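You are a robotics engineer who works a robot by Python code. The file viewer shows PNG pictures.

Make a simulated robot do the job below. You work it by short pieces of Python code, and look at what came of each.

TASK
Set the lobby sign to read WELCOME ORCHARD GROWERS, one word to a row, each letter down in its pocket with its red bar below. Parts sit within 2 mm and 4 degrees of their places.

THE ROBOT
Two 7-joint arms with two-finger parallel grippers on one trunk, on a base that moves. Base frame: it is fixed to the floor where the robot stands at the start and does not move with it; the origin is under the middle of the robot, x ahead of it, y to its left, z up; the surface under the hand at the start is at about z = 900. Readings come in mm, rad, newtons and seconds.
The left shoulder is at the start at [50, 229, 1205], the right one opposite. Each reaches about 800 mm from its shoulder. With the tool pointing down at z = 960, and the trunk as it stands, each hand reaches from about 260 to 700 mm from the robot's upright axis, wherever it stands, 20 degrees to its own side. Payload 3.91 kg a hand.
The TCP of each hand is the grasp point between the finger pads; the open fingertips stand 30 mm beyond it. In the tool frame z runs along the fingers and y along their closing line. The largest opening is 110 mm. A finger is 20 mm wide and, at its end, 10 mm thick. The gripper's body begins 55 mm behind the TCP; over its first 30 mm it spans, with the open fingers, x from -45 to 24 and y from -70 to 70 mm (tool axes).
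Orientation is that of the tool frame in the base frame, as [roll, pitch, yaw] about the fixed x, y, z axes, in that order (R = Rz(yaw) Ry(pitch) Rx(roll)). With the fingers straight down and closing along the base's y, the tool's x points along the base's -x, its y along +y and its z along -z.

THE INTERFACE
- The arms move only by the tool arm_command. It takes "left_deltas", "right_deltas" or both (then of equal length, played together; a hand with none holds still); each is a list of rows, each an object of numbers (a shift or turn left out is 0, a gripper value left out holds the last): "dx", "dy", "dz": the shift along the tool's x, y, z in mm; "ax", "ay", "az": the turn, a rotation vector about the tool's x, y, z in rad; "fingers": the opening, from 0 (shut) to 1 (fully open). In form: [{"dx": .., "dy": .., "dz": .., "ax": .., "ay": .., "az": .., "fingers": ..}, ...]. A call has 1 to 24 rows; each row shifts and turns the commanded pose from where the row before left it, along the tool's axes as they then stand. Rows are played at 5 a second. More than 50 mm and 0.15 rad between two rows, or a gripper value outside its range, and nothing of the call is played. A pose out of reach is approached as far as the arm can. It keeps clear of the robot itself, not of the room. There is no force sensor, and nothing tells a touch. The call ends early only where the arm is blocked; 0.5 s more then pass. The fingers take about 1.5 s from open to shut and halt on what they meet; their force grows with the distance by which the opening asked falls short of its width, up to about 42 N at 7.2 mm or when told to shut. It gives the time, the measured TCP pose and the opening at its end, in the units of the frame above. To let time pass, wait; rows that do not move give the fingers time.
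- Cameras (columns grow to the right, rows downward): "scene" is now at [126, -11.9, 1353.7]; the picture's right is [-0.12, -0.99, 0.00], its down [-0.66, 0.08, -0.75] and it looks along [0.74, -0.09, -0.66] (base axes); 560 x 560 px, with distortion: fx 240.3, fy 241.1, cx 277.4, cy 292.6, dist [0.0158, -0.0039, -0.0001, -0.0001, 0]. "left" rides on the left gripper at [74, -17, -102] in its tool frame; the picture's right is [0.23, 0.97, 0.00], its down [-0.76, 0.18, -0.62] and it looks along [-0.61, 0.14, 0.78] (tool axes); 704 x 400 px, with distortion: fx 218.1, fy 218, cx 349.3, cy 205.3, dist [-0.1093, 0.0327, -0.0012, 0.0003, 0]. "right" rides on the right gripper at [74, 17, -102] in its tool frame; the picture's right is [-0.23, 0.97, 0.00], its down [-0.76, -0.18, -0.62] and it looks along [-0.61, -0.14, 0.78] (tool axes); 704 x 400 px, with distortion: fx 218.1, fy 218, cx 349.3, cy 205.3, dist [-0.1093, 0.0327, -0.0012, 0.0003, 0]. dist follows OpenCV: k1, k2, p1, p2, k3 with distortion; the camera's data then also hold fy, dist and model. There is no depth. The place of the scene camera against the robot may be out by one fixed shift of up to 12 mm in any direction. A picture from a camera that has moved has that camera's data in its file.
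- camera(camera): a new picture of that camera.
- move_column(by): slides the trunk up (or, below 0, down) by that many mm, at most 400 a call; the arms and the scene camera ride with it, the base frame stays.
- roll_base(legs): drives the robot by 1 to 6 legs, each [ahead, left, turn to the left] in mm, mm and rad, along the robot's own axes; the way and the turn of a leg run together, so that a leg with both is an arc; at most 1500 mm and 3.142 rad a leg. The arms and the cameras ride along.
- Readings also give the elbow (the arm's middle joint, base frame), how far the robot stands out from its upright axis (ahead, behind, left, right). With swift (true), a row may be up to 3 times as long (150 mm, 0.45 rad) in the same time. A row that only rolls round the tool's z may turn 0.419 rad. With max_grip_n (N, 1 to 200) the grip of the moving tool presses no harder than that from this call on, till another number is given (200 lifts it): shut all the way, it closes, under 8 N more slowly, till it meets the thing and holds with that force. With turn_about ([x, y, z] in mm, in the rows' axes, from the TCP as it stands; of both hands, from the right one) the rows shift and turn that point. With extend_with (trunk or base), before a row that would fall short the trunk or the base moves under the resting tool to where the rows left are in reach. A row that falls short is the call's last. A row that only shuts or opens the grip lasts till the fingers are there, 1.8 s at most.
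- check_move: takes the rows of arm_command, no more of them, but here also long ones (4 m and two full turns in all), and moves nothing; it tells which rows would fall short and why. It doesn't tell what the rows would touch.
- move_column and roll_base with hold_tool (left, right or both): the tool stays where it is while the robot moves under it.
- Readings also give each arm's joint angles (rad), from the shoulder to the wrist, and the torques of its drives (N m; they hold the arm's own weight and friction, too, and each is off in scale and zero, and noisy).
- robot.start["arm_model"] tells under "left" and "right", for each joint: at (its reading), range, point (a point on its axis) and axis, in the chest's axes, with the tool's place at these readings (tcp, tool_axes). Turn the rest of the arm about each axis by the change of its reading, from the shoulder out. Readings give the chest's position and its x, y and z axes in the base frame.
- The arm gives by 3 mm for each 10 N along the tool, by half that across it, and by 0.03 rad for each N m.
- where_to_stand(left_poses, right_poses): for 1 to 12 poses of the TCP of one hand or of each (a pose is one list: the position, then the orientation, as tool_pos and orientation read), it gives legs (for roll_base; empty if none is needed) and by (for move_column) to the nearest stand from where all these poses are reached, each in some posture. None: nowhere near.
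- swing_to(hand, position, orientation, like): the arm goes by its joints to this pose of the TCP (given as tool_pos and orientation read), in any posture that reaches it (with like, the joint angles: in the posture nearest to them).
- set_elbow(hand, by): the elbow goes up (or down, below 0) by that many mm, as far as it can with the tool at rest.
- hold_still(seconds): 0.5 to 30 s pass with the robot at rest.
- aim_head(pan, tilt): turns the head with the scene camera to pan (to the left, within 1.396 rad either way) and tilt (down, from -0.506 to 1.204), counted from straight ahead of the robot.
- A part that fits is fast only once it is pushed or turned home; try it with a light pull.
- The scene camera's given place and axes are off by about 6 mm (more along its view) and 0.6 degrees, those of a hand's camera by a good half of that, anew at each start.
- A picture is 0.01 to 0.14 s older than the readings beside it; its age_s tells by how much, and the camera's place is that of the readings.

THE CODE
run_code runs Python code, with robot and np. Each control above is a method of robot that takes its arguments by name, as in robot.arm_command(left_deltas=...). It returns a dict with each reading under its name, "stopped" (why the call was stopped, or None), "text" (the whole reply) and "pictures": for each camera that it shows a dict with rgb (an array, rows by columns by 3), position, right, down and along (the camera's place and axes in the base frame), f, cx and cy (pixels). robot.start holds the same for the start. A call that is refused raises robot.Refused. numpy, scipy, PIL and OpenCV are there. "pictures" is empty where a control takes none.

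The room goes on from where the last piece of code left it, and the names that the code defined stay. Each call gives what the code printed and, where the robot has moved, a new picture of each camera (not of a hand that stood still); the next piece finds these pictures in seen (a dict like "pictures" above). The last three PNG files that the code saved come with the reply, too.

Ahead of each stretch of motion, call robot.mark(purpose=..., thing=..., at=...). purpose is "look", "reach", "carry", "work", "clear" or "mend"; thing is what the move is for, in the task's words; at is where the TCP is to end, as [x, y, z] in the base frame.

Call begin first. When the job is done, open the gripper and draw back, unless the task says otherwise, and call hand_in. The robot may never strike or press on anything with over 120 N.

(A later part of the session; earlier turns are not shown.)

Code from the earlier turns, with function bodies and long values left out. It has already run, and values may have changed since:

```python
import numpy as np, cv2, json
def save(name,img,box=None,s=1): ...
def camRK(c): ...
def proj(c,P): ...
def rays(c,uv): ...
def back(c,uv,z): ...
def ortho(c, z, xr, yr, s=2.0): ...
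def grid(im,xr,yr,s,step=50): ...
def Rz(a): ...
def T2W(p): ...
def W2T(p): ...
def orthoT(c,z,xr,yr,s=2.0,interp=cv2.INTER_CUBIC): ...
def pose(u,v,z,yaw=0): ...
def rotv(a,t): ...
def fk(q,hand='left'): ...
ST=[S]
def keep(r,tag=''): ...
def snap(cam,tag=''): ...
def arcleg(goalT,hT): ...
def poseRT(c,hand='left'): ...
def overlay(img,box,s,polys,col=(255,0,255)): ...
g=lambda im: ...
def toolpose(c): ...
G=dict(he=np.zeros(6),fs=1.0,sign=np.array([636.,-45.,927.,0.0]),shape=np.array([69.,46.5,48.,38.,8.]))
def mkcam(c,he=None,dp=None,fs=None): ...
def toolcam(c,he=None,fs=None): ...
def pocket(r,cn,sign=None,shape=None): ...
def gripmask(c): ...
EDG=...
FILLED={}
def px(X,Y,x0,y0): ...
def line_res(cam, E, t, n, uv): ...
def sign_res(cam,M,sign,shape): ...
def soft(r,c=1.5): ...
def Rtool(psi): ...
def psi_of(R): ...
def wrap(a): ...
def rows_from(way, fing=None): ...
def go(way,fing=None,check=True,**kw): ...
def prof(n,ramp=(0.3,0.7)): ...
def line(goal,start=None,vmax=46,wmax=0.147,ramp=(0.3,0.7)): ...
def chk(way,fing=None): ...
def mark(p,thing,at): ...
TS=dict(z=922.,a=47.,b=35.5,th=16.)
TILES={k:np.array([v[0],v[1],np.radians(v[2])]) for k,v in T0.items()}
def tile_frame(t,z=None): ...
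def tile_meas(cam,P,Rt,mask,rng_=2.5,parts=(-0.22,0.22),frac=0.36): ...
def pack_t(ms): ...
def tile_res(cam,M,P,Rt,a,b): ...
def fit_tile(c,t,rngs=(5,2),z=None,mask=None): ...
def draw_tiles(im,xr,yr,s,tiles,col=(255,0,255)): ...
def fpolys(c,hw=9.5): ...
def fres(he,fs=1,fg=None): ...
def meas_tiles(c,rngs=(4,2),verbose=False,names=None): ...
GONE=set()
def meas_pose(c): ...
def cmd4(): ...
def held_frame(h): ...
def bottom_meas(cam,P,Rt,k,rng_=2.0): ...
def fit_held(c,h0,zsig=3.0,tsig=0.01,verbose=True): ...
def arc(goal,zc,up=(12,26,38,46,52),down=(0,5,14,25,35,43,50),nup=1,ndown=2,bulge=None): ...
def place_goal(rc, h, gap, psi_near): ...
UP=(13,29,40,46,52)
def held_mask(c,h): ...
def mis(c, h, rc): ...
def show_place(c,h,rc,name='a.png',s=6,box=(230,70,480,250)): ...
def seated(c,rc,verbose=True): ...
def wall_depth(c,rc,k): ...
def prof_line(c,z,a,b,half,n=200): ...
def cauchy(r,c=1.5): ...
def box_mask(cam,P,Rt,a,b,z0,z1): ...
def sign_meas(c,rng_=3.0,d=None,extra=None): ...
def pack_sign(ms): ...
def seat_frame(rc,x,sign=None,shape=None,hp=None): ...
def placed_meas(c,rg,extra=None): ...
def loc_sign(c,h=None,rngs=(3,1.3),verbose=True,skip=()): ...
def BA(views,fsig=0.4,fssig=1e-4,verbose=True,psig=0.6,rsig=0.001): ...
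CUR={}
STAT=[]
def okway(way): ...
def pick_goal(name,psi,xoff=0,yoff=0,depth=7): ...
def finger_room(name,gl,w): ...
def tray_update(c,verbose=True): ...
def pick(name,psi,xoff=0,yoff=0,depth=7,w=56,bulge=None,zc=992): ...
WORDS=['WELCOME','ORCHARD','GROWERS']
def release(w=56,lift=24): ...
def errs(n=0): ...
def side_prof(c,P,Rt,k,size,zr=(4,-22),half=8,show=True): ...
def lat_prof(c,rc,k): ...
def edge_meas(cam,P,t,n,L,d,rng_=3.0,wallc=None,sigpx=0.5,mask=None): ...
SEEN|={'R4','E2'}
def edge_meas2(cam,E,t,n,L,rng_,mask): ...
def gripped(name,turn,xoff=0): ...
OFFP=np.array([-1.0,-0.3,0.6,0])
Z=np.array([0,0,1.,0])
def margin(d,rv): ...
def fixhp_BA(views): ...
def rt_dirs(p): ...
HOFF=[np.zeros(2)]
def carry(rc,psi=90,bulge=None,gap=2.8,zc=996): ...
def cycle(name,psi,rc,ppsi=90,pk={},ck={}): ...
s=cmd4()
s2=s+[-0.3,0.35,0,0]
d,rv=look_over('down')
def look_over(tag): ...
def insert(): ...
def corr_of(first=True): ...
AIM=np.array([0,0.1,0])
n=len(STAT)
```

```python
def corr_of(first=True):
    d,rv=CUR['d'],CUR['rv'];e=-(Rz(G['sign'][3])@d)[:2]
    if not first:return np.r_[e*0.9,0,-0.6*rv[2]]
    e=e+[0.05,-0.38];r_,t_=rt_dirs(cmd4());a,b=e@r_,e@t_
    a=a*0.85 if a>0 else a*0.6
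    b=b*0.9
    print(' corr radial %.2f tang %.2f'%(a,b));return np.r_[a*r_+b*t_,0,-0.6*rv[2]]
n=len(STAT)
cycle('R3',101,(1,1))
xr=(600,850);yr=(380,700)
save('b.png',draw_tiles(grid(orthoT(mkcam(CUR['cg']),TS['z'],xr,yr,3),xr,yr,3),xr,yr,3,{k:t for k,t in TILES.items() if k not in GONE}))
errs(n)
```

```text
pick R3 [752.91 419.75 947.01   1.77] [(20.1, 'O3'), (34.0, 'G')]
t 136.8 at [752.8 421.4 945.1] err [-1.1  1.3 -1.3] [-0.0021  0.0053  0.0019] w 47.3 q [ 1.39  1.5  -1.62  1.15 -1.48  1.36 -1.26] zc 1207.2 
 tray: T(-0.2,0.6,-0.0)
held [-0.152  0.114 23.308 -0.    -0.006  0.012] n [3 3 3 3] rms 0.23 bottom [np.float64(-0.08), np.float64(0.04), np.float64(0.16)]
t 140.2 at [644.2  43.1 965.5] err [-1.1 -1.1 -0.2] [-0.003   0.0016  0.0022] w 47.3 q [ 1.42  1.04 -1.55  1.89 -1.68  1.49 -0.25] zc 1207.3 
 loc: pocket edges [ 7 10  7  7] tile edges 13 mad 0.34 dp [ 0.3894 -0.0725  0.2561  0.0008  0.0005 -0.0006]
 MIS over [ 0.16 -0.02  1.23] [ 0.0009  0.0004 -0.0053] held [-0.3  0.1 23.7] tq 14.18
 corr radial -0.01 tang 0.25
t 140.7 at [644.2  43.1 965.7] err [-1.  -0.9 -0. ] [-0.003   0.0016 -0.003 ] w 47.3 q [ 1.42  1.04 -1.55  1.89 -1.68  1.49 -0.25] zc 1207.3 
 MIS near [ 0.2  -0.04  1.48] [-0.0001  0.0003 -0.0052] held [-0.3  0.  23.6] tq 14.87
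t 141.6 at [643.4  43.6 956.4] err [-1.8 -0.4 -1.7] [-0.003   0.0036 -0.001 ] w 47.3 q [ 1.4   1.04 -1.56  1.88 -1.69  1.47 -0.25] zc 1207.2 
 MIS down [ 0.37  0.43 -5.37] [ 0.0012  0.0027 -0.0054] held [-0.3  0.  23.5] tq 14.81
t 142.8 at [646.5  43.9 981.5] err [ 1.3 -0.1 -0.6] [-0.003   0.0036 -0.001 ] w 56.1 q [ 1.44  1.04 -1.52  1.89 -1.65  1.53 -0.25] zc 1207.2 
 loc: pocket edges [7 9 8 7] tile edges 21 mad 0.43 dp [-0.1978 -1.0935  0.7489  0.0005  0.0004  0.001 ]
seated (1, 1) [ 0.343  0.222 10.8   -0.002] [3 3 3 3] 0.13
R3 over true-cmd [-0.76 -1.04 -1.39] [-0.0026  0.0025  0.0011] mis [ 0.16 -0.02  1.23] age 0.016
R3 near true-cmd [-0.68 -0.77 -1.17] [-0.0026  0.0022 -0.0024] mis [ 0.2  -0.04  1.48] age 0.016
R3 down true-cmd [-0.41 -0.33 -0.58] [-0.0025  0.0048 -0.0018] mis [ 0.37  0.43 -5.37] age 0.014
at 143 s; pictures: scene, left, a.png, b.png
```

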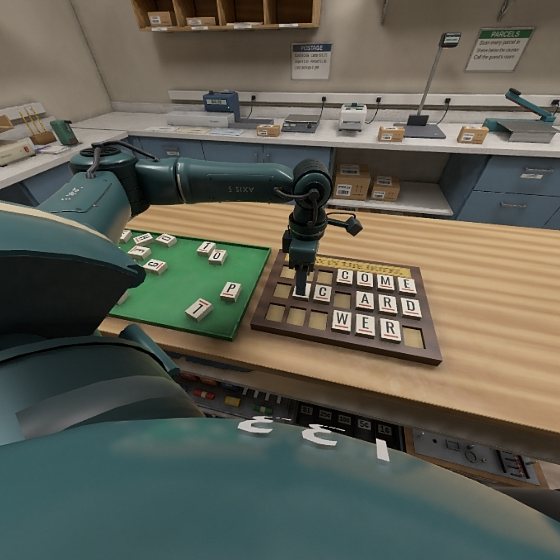

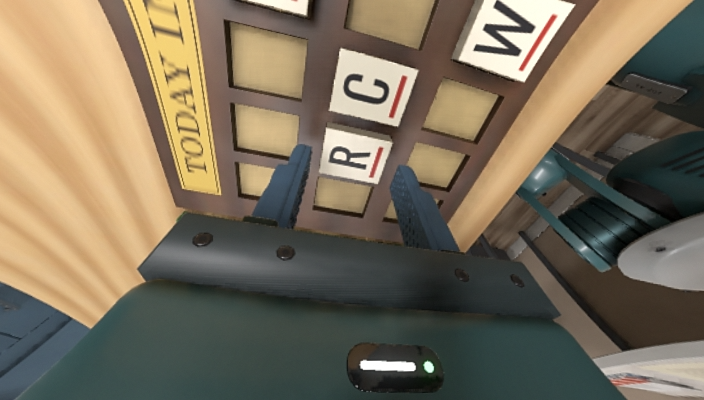

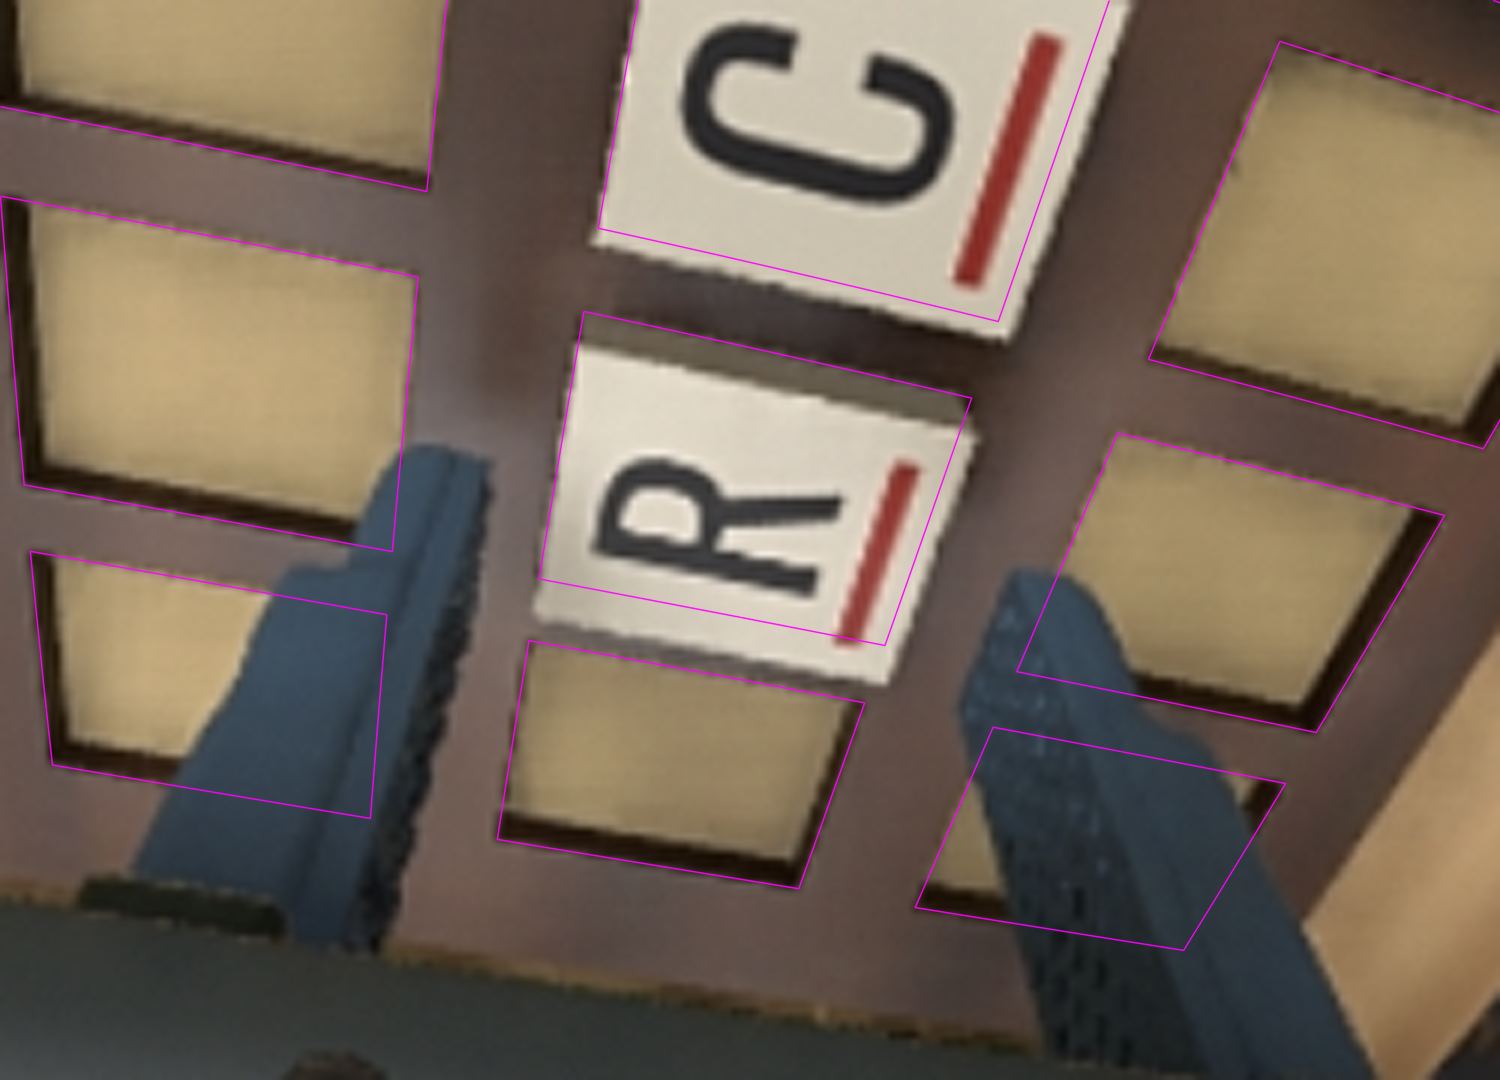

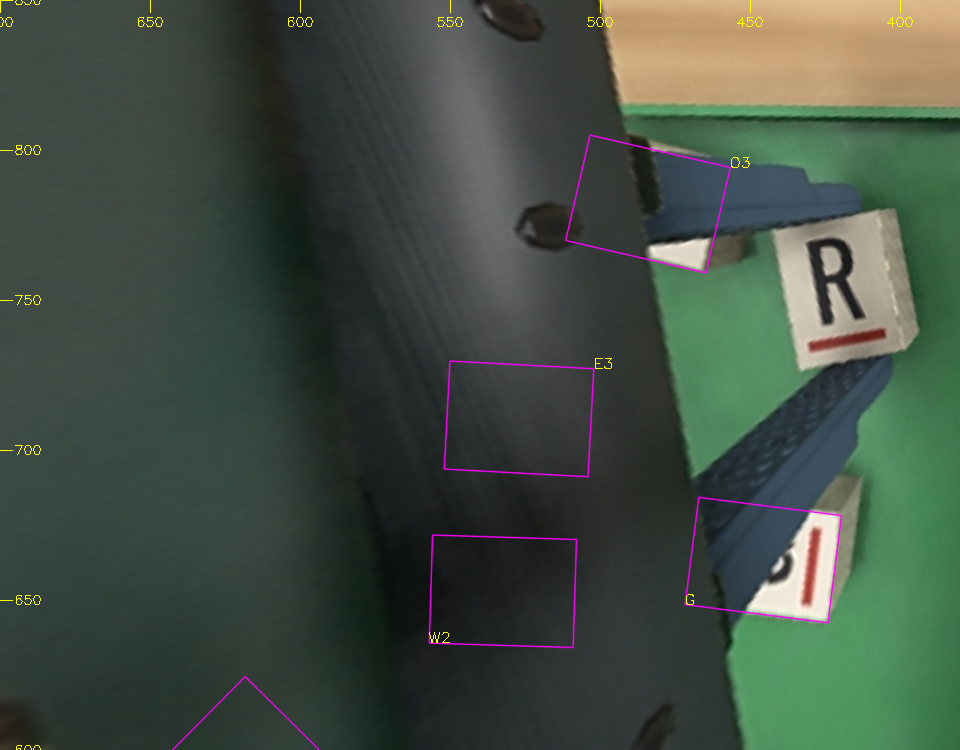

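```python
def arc(goal,zc,up=(12,26,38,46,52),down=(0,5,14,25,35,43,50),nup=1,ndown=2,bulge=None,ramp=None):
    s0=cmd4();gl=np.array(goal,float)
    if ramp is None:ramp=(0.3,0.8) if abs(gl[3]-s0[3])>2.5 else (0.15,0.5,0.85)
    for n in range(2,70):
        s=prof(n,ramp);s=np.r_[np.zeros(nup),s,np.ones(ndown)];N=len(s)
        W=s0+(gl-s0)*s[:,None]
        if bulge is not None: W[:,:2]+=np.outer(4*s*(1-s),bulge)
        for i in range(N):
            W[i,2]=min(zc,s0[2]+(up[i] if i<len(up) else 1e3),gl[2]+(down[N-1-i] if N-1-i<len(down) else 1e3))
        W[-1,2]=gl[2]
        D=np.diff(np.vstack([s0,W]),axis=0)
        if np.linalg.norm(D[:,:3],axis=1).max()<=49 and abs(D[:,3]).max()<=0.149:break
    return list(W)
n=len(STAT)
pick('O1',94)
gl=place_goal((2,2),CUR['h0'],2.8,np.radians(270));way=arc(gl,996,up=UP);print(gl,len(way),chk(way))
carry((2,2),270)
```

```text
pick O1 [738.57 296.74 947.01   1.64] [(16.4, 'T'), (39.9, 'T')]
t 146.8 at [739.5 296.9 946.8] err [-0.1 -0.1  0.4] [-0.0013  0.0035 -0.0001] w 47.2 q [ 1.34  1.45 -1.54  1.48 -1.58  1.38 -0.99] zc 1205.6 
 tray: P(0.0,-0.0,-0.4) L(-0.0,0.1,0.3)
held [ 1.081 -0.036 22.434  3.146 -0.009  0.005] n [3 2 3 3] rms 0.08 bottom [np.float64(-0.02), np.float64(-0.02), np.float64(-0.08)]
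[574.73405138  -3.88277341 964.86918594   4.7005038 ] 26 left hand would fall short: row 22, 23 (row 22: joint 6, 7 at its end (1 is at the shoulder); short by 12.0 mm and 0.052 rad; another posture of the arm reaches the last pose; with extend_with the robot looks for a place from which the rows are in reach)
left hand would fall short: row 22, 23 (row 22: joint 6, 7 at its end (1 is at the shoulder); short by 12.0 mm and 0.052 rad; another posture of the arm reaches the last pose; with extend_with the robot looks for a place from which the rows are in reach)
Traceback (most recent call last):
  File "code48", line 18, in <module>
    carry((2,2),270)
    ~~~~~^^^^^^^^^^^
  File "code42", line 9, in carry
    off=np.r_[np.array([-0.7+(-gl[1])*0.008,-0.6])+HOFF[0]+0.8*r_+0.2*t_,0,0];way=arc(gl-off,zc,up=UP,bulge=bulge);okway(way)
                                                                                                                   ~~~~~^^^^^
  File "code26", line 5, in okway
    if 'every row is in reach' not in t: print(t);raise RuntimeError('reach')
                                                  ^^^^^^^^^^^^^^^^^^^^^^^^^^^
RuntimeError: reach
at 147 s; pictures: scene, left
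```

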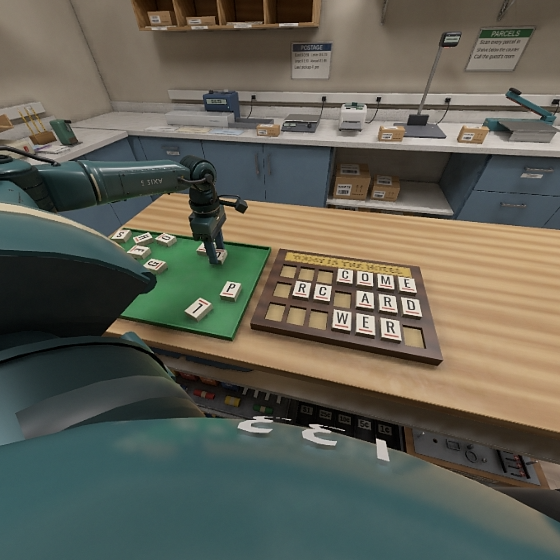

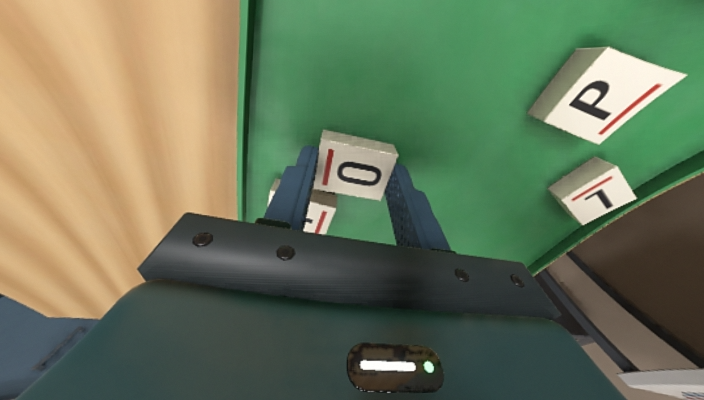

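```python
gl=place_goal((1,0),CUR['h0'],2.8,np.radians(270));way=arc(gl,996,up=UP,bulge=(15,0));print(gl,len(way),chk(way))
carry((1,0),270,bulge=(15,0))
```

```text
[644.68363183  89.56924634 964.86918594   4.7005038 ] 26 every row is in reach
t 152.1 at [646.1  91.6 980.3] err [0.  1.2 1.4] [-0.005  -0.0005  0.0006] w 47.2 q [ 1.43  1.19 -1.53  1.95 -1.65  1.5   2.8 ] zc 1208.5 
t 152.9 at [645.3  91.1 965.8] err [-0.8  0.7  0.9] [-0.005  -0.0005 -0.0014] w 47.2 q [ 1.4   1.18 -1.54  1.95 -1.68  1.47  2.8 ] zc 1208.5 
 loc: pocket edges [3 3 5 1] tile edges 3 mad 0.22 dp [-0.0711 -0.8031 -0.1717  0.0001  0.0005  0.0009]
 MIS over [1.36 0.37 3.17] [-0.0109  0.0028  0.0056] held [ 0.7  0.1 22.8] tq 12.61
at 153 s; pictures: scene, left, a.png
```

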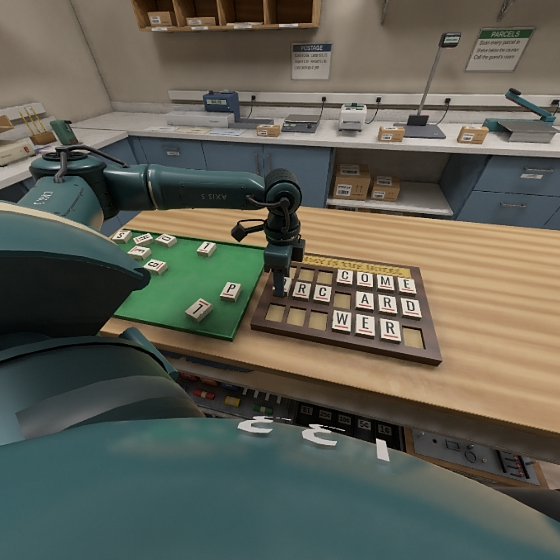

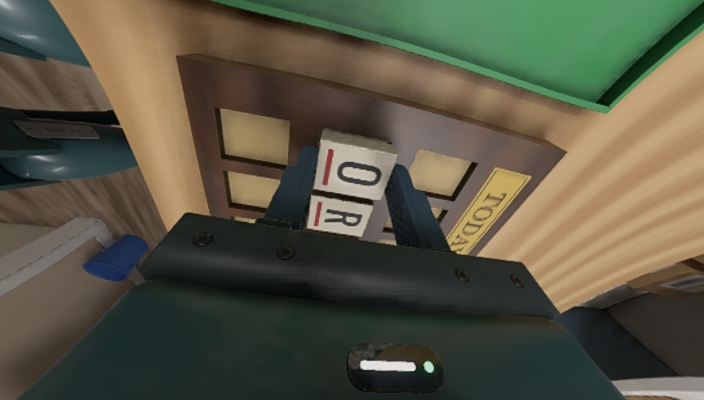

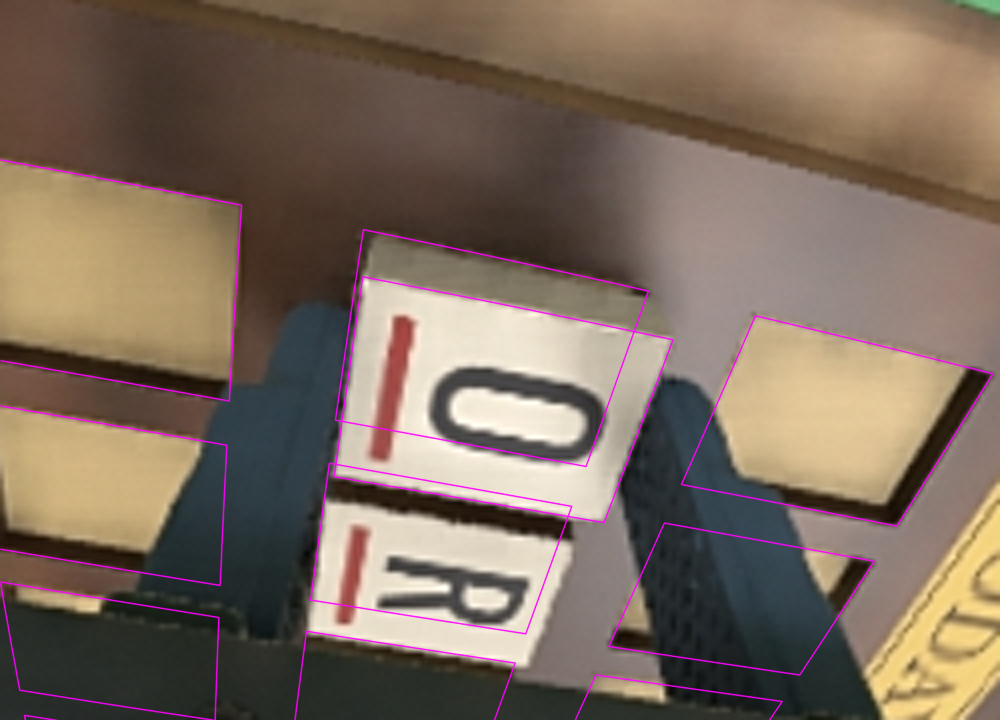

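```python
def sign_meas(c,rng_=3.0,d=None,extra=None):
    cam=mkcam(c);mask=gripmask(c);out=[]
    if extra is not None:mask=mask|extra
    filled=c.setdefault('filled',list(FILLED))
    for rc in filled: mask=mask|box_mask(cam,*pocket(*rc),25,19,0,11.2)
    for r in range(3):
        for cn in range(7):
            if (r,cn) in filled:continue
            P,Rs=pocket(r,cn)
            for k,(o,t,i,j) in enumerate(EDG):
              for pp in(-0.24,0,0.24):
                o_=Rs@o;t_=Rs@t;l0=pp*G['shape'][j];E=P+o_*G['shape'][i]/2+t_*l0
                m=edge_meas(cam,E,t_,-o_,G['shape'][j]*0.25,G['shape'][4] if d is None else d,rng_,(34,21,14),mask=mask)
                if m is None or m['pxmm']<0.45:continue
                C=m['C'];top=C[0];fl=C[2]
                if not(top[0]>top[1] and 30<top[0]<215 and top[0]>top[2]-10):continue
                if not m['wide'] and not(fl[0]>top[0]+15 and fl[0]>fl[2]+25 and fl[0]>fl[1]):continue
                if m['wide'] and not fl[0]<top[0]-20:continue
                if m['rms']>15:continue
                m.update(r=r,cn=cn,k=k,uv=proj(cam,E-o_*m['s']+t_*m['l']));m['l']+=l0;out.append(m)
    return out
c=CUR['c'];loc_sign(c,CUR['h'],(1.5,1.0));d,rv=mis(c,CUR['h'],CUR['rc']);print(d,rv);CUR.update(d=d,rv=rv)
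AIM0=AIM
def corr_of(first=True,bias=(0.05,-0.38)):
    d,rv=CUR['d'],CUR['rv'];e=-(Rz(G['sign'][3])@d)[:2]
    if not first:return np.r_[e*0.9,0,-0.6*rv[2]]
    if abs(CUR['h'][3])<1:e=e+bias
    r_,t_=rt_dirs(cmd4());a,b=e@r_,e@t_
    a=a*0.85 if a>0 else a*0.65
    b=b*0.9
    print(' corr radial %.2f tang %.2f'%(a,b));return np.r_[a*r_+b*t_,0,-0.6*rv[2]]
if insert():release()
errs(n)
```

```text
loc: pocket edges [4 5 8 2] tile edges 3 mad 0.31 dp [-0.153  -0.7147 -0.0522  0.0004  0.0002  0.0009]
[1.25191434 0.43983377 3.29225381] [-0.01046576  0.00266504  0.00569542]
 corr radial -0.73 tang 0.64
t 153.4 at [644.   88.7 964.4] err [-1.2 -1.3  1.6] [-0.005  -0.0005  0.002 ] w 47.2 q [ 1.4   1.18 -1.54  1.95 -1.68  1.47  2.8 ] zc 1208.5 
 MIS near [ 0.37 -0.98  1.05] [-0.0107  0.0012  0.005 ] held [ 0.8  0.1 22.7] tq 12.51
t 154.3 at [644.5  91.5 959.7] err [-0.4  0.6  0.5] [-0.005  -0.0005  0.005 ] w 47.2 q [ 1.39  1.18 -1.54  1.95 -1.69  1.46  2.8 ] zc 1208.4 
 MIS in [ 0.05  0.19 -2.97] [-0.0103  0.0014  0.0041] held [ 0.8  0.1 22.7] tq 12.22
t 155.1 at [643.5  89.6 957.2] err [-1.3 -1.3  1.1] [ 0.003  -0.0007 -0.002 ] w 47.2 q [ 1.39  1.18 -1.55  1.94 -1.69  1.46  2.8 ] zc 1208.5 
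 MIS down [-0.06 -0.01 -5.21] [-0.0023  0.0016 -0.005 ] held [ 0.8  0.1 22.7] tq 11.35
t 156.5 at [644.8  91.9 979.7] err [-0.1  1.  -0.4] [ 0.001  -0.0026  0.    ] w 56.1 q [ 1.42  1.19 -1.52  1.96 -1.66  1.51  2.8 ] zc 1208.5 
 loc: pocket edges [4 6 7 1] tile edges 16 mad 0.22 dp [ 0.7604 -0.8024  0.2417 -0.0004  0.0003  0.0004]
seated (1, 0) [-0.036 -0.049 10.65  -0.002] [3 3 3 3] 0.11
O1 over true-cmd [-0.18  0.07  0.67] [-0.0048  0.0002 -0.0024] mis [1.36 0.37 3.17] age 0.045
O1 near true-cmd [-0.25 -0.98  0.43] [-0.0042 -0.0009  0.0015] mis [ 0.37 -0.98  1.05] age 0.027
O1 in true-cmd [-0.2  -0.72 -0.05] [-0.0043 -0.0003  0.0044] mis [ 0.05  0.19 -2.97] age 0.026
O1 down true-cmd [-0.34 -1.22  0.83] [ 0.0038 -0.0005 -0.0036] mis [-0.06 -0.01 -5.21] age 0.041
at 157 s; pictures: scene, left, a.png
```

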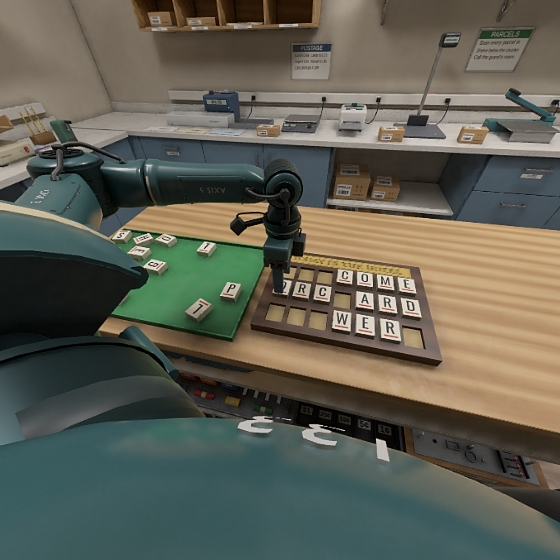

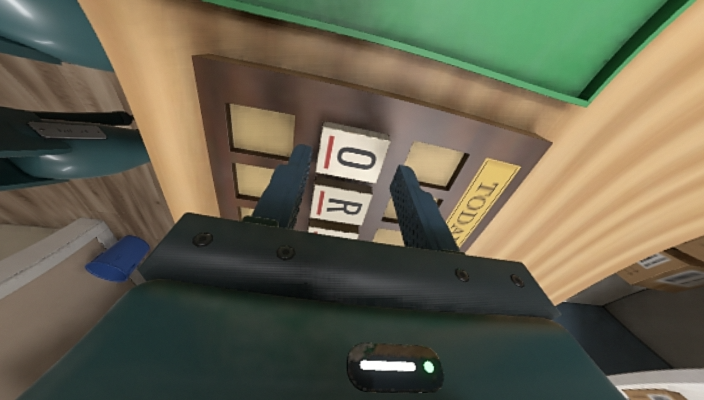

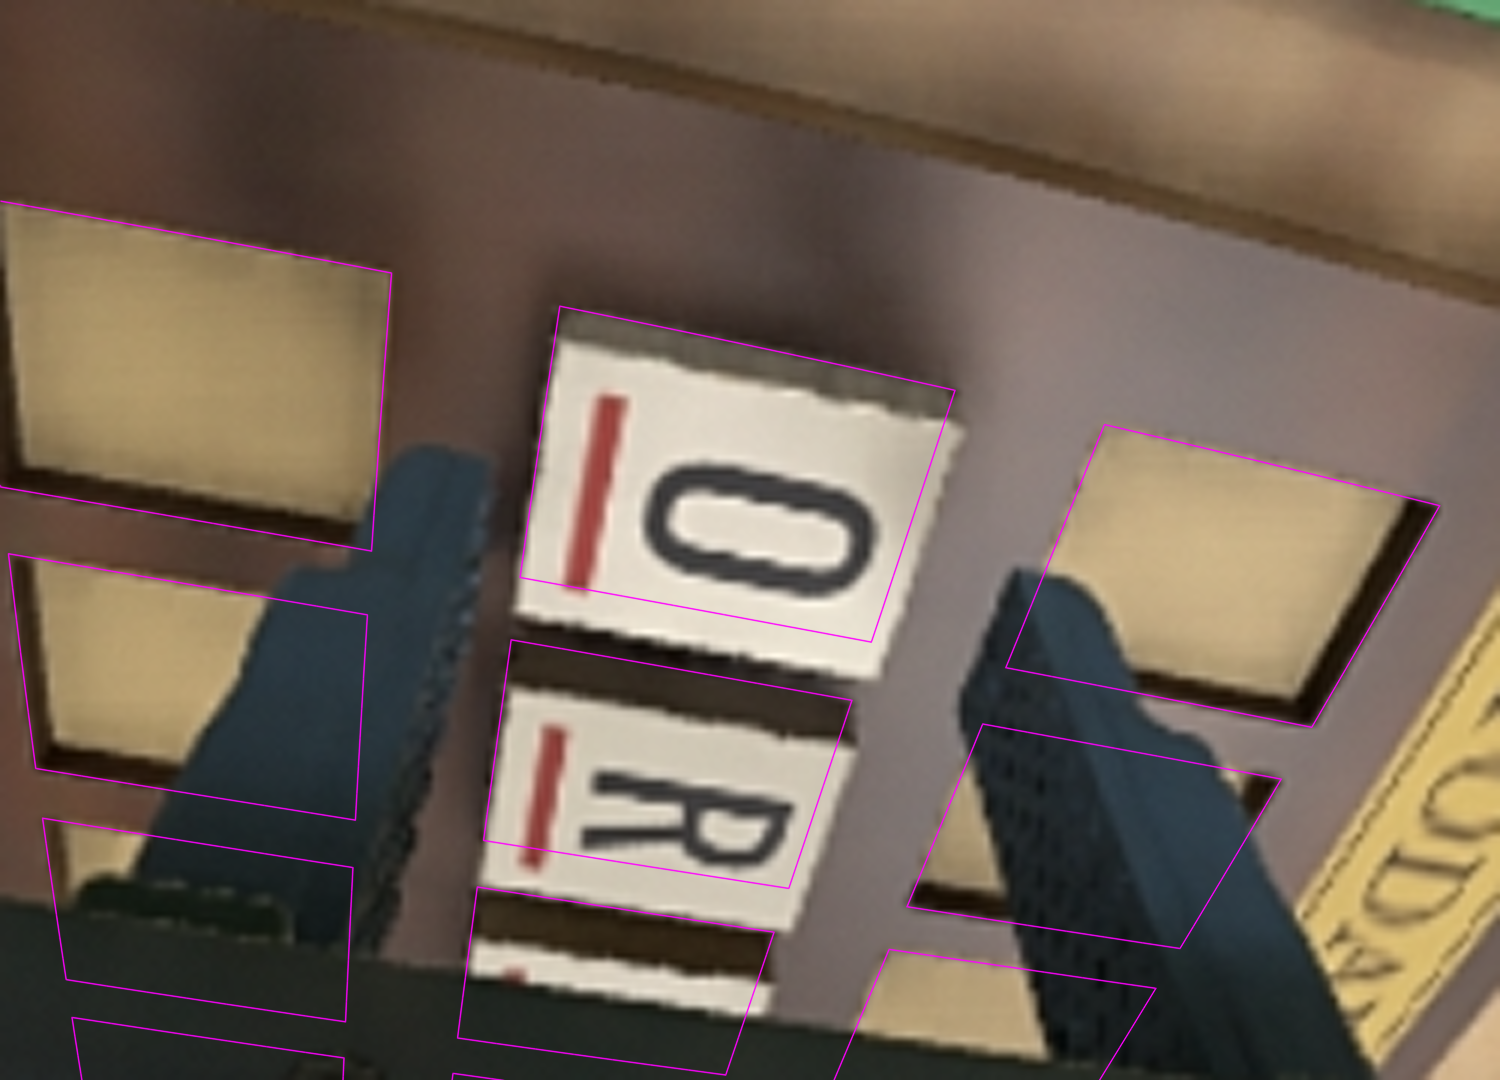

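```python
n=len(STAT)
TILES['F']=np.array([695,615,np.radians(88)])
pick('E3',177)
xr=(600,850);yr=(380,700)
save('b.png',draw_tiles(grid(orthoT(mkcam(CUR['cg']),TS['z'],xr,yr,3),xr,yr,3),xr,yr,3,{k:t for k,t in TILES.items() if k not in GONE}))
d,rv=carry((0,1),270)
assert abs(d[:2]).max()<3.2 and 1.0<d[2]<5.5
if insert():release()
errs(n)
```

```text
pick E3 [710.37 526.99 947.01   3.09] [(24.2, 'F'), (25.7, 'G')]
t 161.0 at [707.5 527.6 946.1] err [-3.8  0.3 -0.3] [0.0007 0.002  0.0018] w 47.3 q [ 1.28  1.64 -1.59  1.   -1.39  1.33 -0.23] zc 1206.1 
 tray: T(-0.1,0.2,0.7) P(0.1,-0.2,0.4) O3(0.7,1.0,-1.0) F(0.0,-1.6,0.5)
held [ 1.551  0.15  22.983  3.149 -0.005 -0.003] n [1 3 3 2] rms 0.15 bottom [np.float64(-0.14)]
t 164.9 at [713.6  41.7 964.8] err [-0.8 -0.7 -0.6] [ 0.003   0.0036 -0.0004] w 47.2 q [ 1.44  0.94 -1.54  1.59 -1.65  1.49  2.68] zc 1207.3 
 loc: pocket edges [10 11  7 13] tile edges 16 mad 0.33 dp [ 0.5353 -0.3818 -0.2766  0.0008 -0.0002 -0.0002]
 MIS over [ 1.52 -0.01  1.97] [0.0046 0.0039 0.0002] held [ 1.3  0.1 23.4] tq 16.1
 corr radial -0.95 tang 0.39
t 165.5 at [713.4  41.4 964.3] err [ 0.1 -0.9 -0.3] [ 0.003   0.0036 -0.0023] w 47.2 q [ 1.44  0.94 -1.54  1.6  -1.65  1.49  2.69] zc 1207.3 
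 MIS near [ 0.09 -0.43  2.04] [ 0.0038  0.0033 -0.0012] held [ 1.4  0.1 23.3] tq 16.05
t 166.4 at [712.1  42.6 961. ] err [-1.2 -0.1  0.9] [ 0.002   0.0036 -0.003 ] w 47.2 q [ 1.43  0.94 -1.55  1.6  -1.66  1.48  2.69] zc 1207.3 
 MIS in [ 0.09  0.19 -2.85] [0.0044 0.0025 0.0009] held [ 1.4  0.1 23.3] tq 15.93
t 167.0 at [712.7  43.  958.1] err [-0.6  0.3  1.2] [ 0.002   0.0016 -0.003 ] w 47.2 q [ 1.42  0.94 -1.55  1.59 -1.66  1.48  2.69] zc 1207.4 
 MIS down [ 0.2   0.15 -5.37] [0.004  0.0018 0.0003] held [ 1.4  0.1 23.3] tq 15.28
t 168.3 at [712.2  43.1 981.7] err [-1.1  0.4  0.8] [ 0.002   0.0016 -0.003 ] w 56.2 q [ 1.46  0.95 -1.53  1.61 -1.64  1.53  2.69] zc 1207.3 
 loc: pocket edges [11 14  9 15] tile edges 23 mad 0.44 dp [-0.061  -0.8336 -0.49    0.0007  0.0001 -0.    ]
seated (0, 1) [ 0.199 -0.051 10.361  0.007] [3 3 3 3] 0.08
E3 over true-cmd [ 0.51 -1.01 -0.65] [ 0.0044  0.0027 -0.0019] mis [ 1.52 -0.01  1.97] age 0.025
E3 near true-cmd [ 0.09 -1.39  0.13] [ 0.004   0.002  -0.0029] mis [ 0.09 -0.43  2.04] age 0.04
E3 in true-cmd [ 0.17 -1.11 -0.24] [ 0.0032  0.0021 -0.0032] mis [ 0.09  0.19 -2.85] age 0.039
E3 down true-cmd [ 0.24 -1.16  0.45] [ 0.0036  0.0008 -0.0034] mis [ 0.2   0.15 -5.37] age 0.038
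at 168 s; pictures: scene, left, b.png, a.png
```

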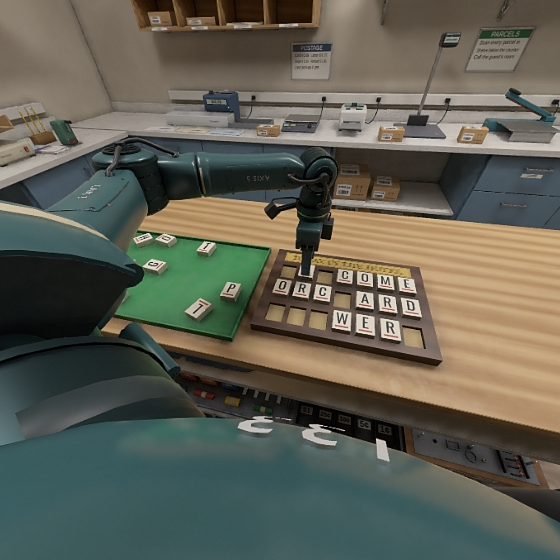

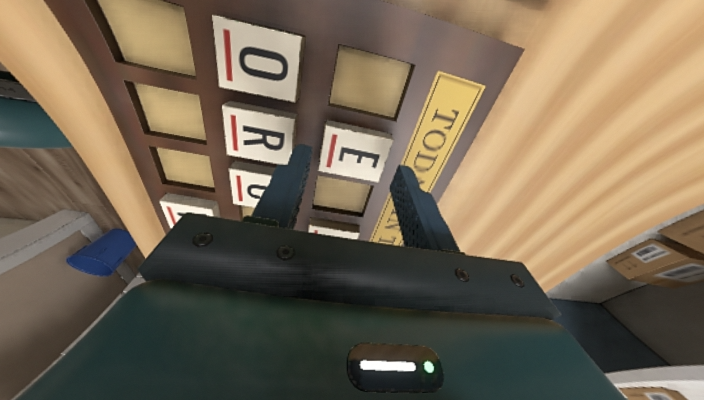

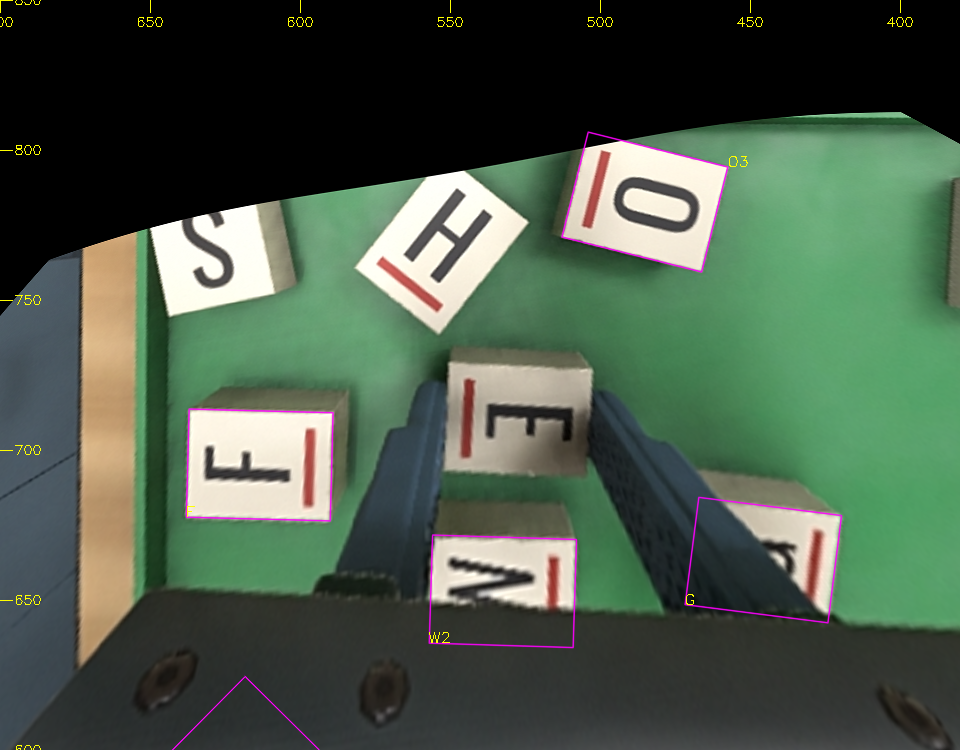

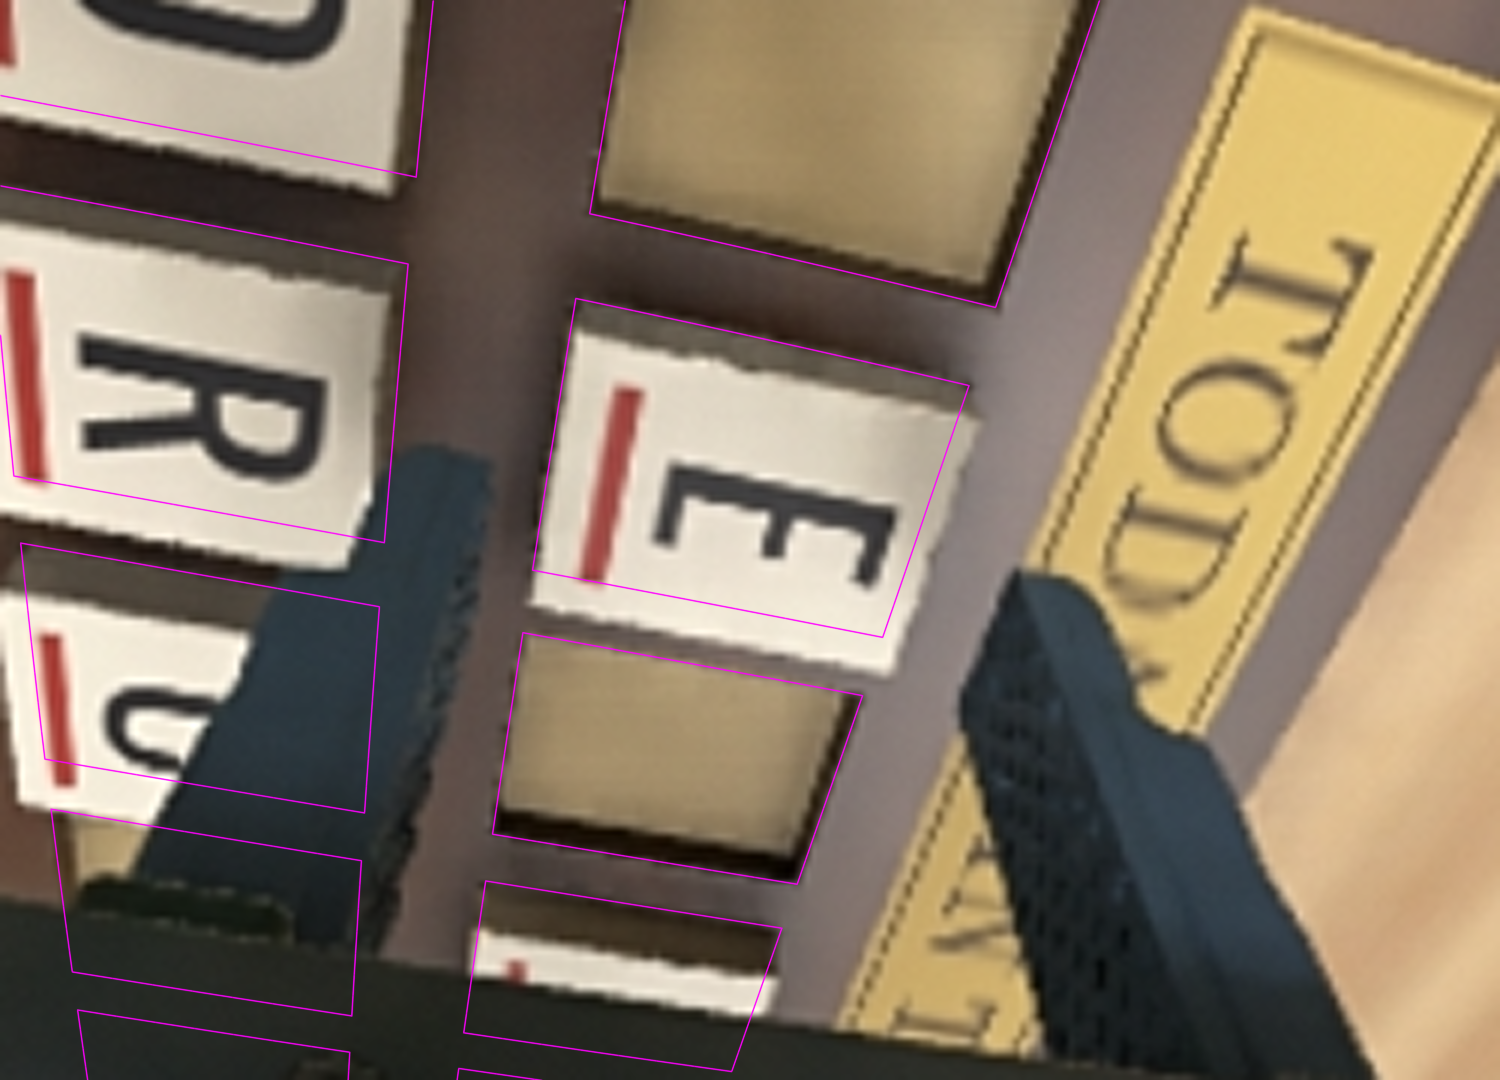

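```python
cE=CUR['cg']
TILES['H']=np.array([767.5,552.5,np.radians(-38)]);TILES['S']=np.array([772,631,np.radians(192)])
for k in'HS':
    o=fit_tile(cE,TILES[k],(4,2));print(k,None if o is None else(o[0].round(2),len(o[2]),o[2].std()))
    if o is not None:TILES[k]=o[0]
for xo in(0,-2):
    gl,_=pick_goal('O3',346,xo);print(gl,finger_room('O3',gl,56))
way=arc(gl-OFFP,992,up=(8,14,20,26,32),down=(0,4,12,23,33,41,47),nup=0,ndown=3);print(len(way),chk(way))
xr=(700,850);yr=(440,680)
save('b.png',draw_tiles(grid(orthoT(mkcam(cE),TS['z'],xr,yr,4),xr,yr,4),xr,yr,4,{k:t for k,t in TILES.items() if k not in GONE}))
```

```text
H (array([768.37, 552.78,  -0.67]), 6, np.float64(0.13814584386663523))
S (array([771.84, 631.05,   3.35]), 4, np.float64(0.07830220591551235))
[782.656941   485.0305768  947.01156059   6.03856843] [(64.2, 'H'), (4.1, 'H')]
[784.59740137 484.54620755 947.01156059   6.03856843] [(64.5, 'H'), (5.9, 'H')]
16 every row is in reach
at 168 s; pictures: scene, b.png
```

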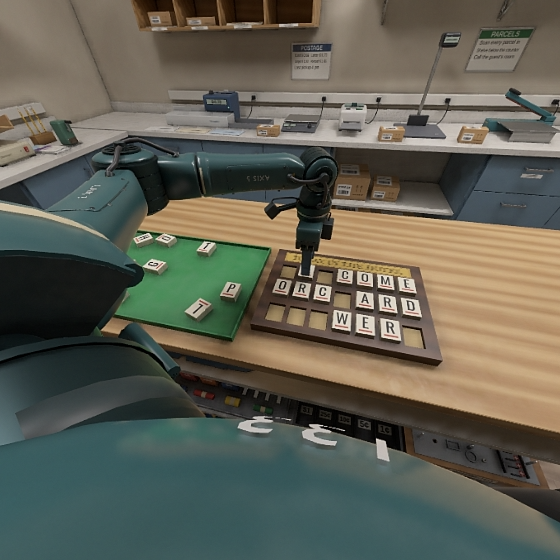

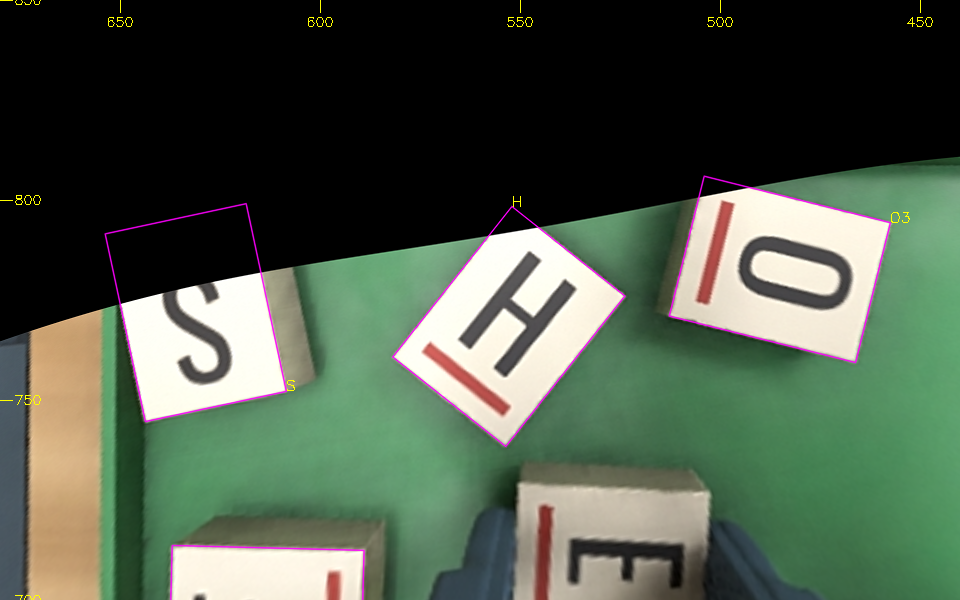

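```python
SEEN|={'H','S'}
def carry(rc,psi=90,bulge=None,gap=2.8,zc=996):
    gl=place_goal(rc,CUR['h0'],gap,np.radians(psi));r_,t_=rt_dirs(gl)
    off=np.r_[np.array([-0.7+(-gl[1])*0.004,-0.6])+HOFF[0]+0.8*r_+0.2*t_,0,0];way=arc(gl-off,zc,up=UP,bulge=bulge);okway(way)
    assert rc not in FILLED and WORDS[rc[0]][rc[1]]==CUR['name'][0]
    mark('carry','letter '+CUR['name'][0],gl-[0,0,gap+5.6,0]);CUR['rc']=rc
    if len(way)>26:
        mid=way[18].copy();go(arc(mid,zc,up=UP,down=(0,)*1+(1e3,)*6,ndown=0,ramp=(0.3,0.8)))
        way=arc(gl-off,zc,up=(1e3,),nup=0,ramp=(0.3,0.8))
    go(way);return look_over('over')
HOFF[0]=np.array([0.2,-0.1])
n=len(STAT)
pick('O3',346,xoff=-1.5)
xr=(660,850);yr=(440,680)
save('b.png',draw_tiles(grid(orthoT(mkcam(CUR['cg']),TS['z'],xr,yr,4),xr,yr,4),xr,yr,4,{k:t for k,t in TILES.items() if k not in GONE}))
d,rv=carry((2,2),90)
assert abs(d[:2]).max()<3.2 and 1.0<d[2]<5.5
if insert():release()
errs(n)
```

```text
pick O3 [784.11 484.67 947.01   6.04] [(64.4, 'H'), (5.4, 'H')]
t 172.9 at [783.6 485.4 947.3] err [-1.5  0.4  0.9] [-0.0001  0.0062 -0.0045] w 47.2 q [ 1.31  1.33 -1.51  0.64 -1.45  1.41  2.67] zc 1208.4 
 tray: T(-0.3,0.0,-0.0) H(0.1,-0.0,-0.1) S(0.2,0.0,-0.1)
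held [ 1.363 -0.006 23.993 -0.006 -0.006  0.004] n [2 3 3 3] rms 0.08 bottom [np.float64(-0.2)]
t 177.3 at [663.2 210.6 997.3] err [-2.8  0.4  1.3] [-0.0042  0.0038  0.003 ] w 47.2 q [ 1.31  1.49 -1.37  1.92 -1.61  1.52  1.26] zc 1208.4 
t 181.1 at [574.3  -1.3 966.1] err [-0.4 -0.9 -0.3] [-0.003  -0.0006  0.0012] w 47.2 q [ 1.29  0.93 -1.42  2.07 -1.76  1.58  0.02] zc 1211.7 
 loc: pocket edges [5 7 8 4] tile edges 29 mad 0.32 dp [-0.1634 -0.0885  0.6035 -0.0004 -0.001   0.0005]
 MIS over [-0.12  0.7   3.02] [ 0.0015 -0.0015 -0.004 ] held [ 1.4 -0.  24.2] tq 13.43
 corr radial 0.55 tang 0.67
t 181.6 at [574.9  -0.5 965.9] err [0.1 0.7 1.3] [-0.002  -0.0006  0.0008] w 47.2 q [ 1.29  0.92 -1.43  2.07 -1.76  1.58  0.03] zc 1211.7 
 MIS near [ 0.04 -0.2   1.73] [ 0.0021 -0.0008 -0.003 ] held [ 1.4 -0.  24.1] tq 13.76
t 182.5 at [574.1  -0.8 961.9] err [-0.6  0.1  1.5] [-0.003  -0.0006 -0.001 ] w 47.2 q [ 1.28  0.92 -1.43  2.06 -1.77  1.57  0.02] zc 1211.7 
 MIS in [ 0.07  0.38 -2.89] [-0.0003  0.0005 -0.0031] held [ 1.4  0.  24.2] tq 13.65
t 183.1 at [572.9  -0.3 958.8] err [-1.9  0.6  1.6] [-0.003  -0.0026 -0.003 ] w 47.2 q [ 1.27  0.92 -1.43  2.06 -1.78  1.56  0.02] zc 1211.7 
 MIS down [-0.4   0.24 -5.17] [ 0.0008 -0.0024 -0.0032] held [ 1.4 -0.  24.1] tq 12.1
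t 184.4 at [573.2   0.2 982. ] err [-1.6  1.2  0.8] [ 0.007   0.0015 -0.003 ] w 56.3 q [ 1.31  0.92 -1.4   2.08 -1.72  1.62  0.03] zc 1211.7 
 loc: pocket edges [ 4 10  9  8] tile edges 41 mad 0.31 dp [ 0.1674 -0.5189  0.1791 -0.0014 -0.0008  0.001 ]
seated (2, 2) [-0.467  0.22  10.731 -0.   ] [3 3 3 3] 0.14
O3 over true-cmd [-0.08 -0.43  0.18] [-0.0026 -0.0011  0.0004] mis [-0.12  0.7   3.02] age 0.014
O3 near true-cmd [-0.04 -0.47  0.7 ] [-0.0019 -0.0007 -0.0009] mis [ 0.04 -0.2   1.73] age 0.047
O3 in true-cmd [ 0.08 -0.13  0.36] [-0.0022  0.0001 -0.0024] mis [ 0.07  0.38 -2.89] age 0.045
O3 down true-cmd [-0.55 -0.27  1.15] [-0.0029 -0.0026 -0.0027] mis [-0.4   0.24 -5.17] age 0.044
at 184 s; pictures: scene, left, b.png, a.png
```

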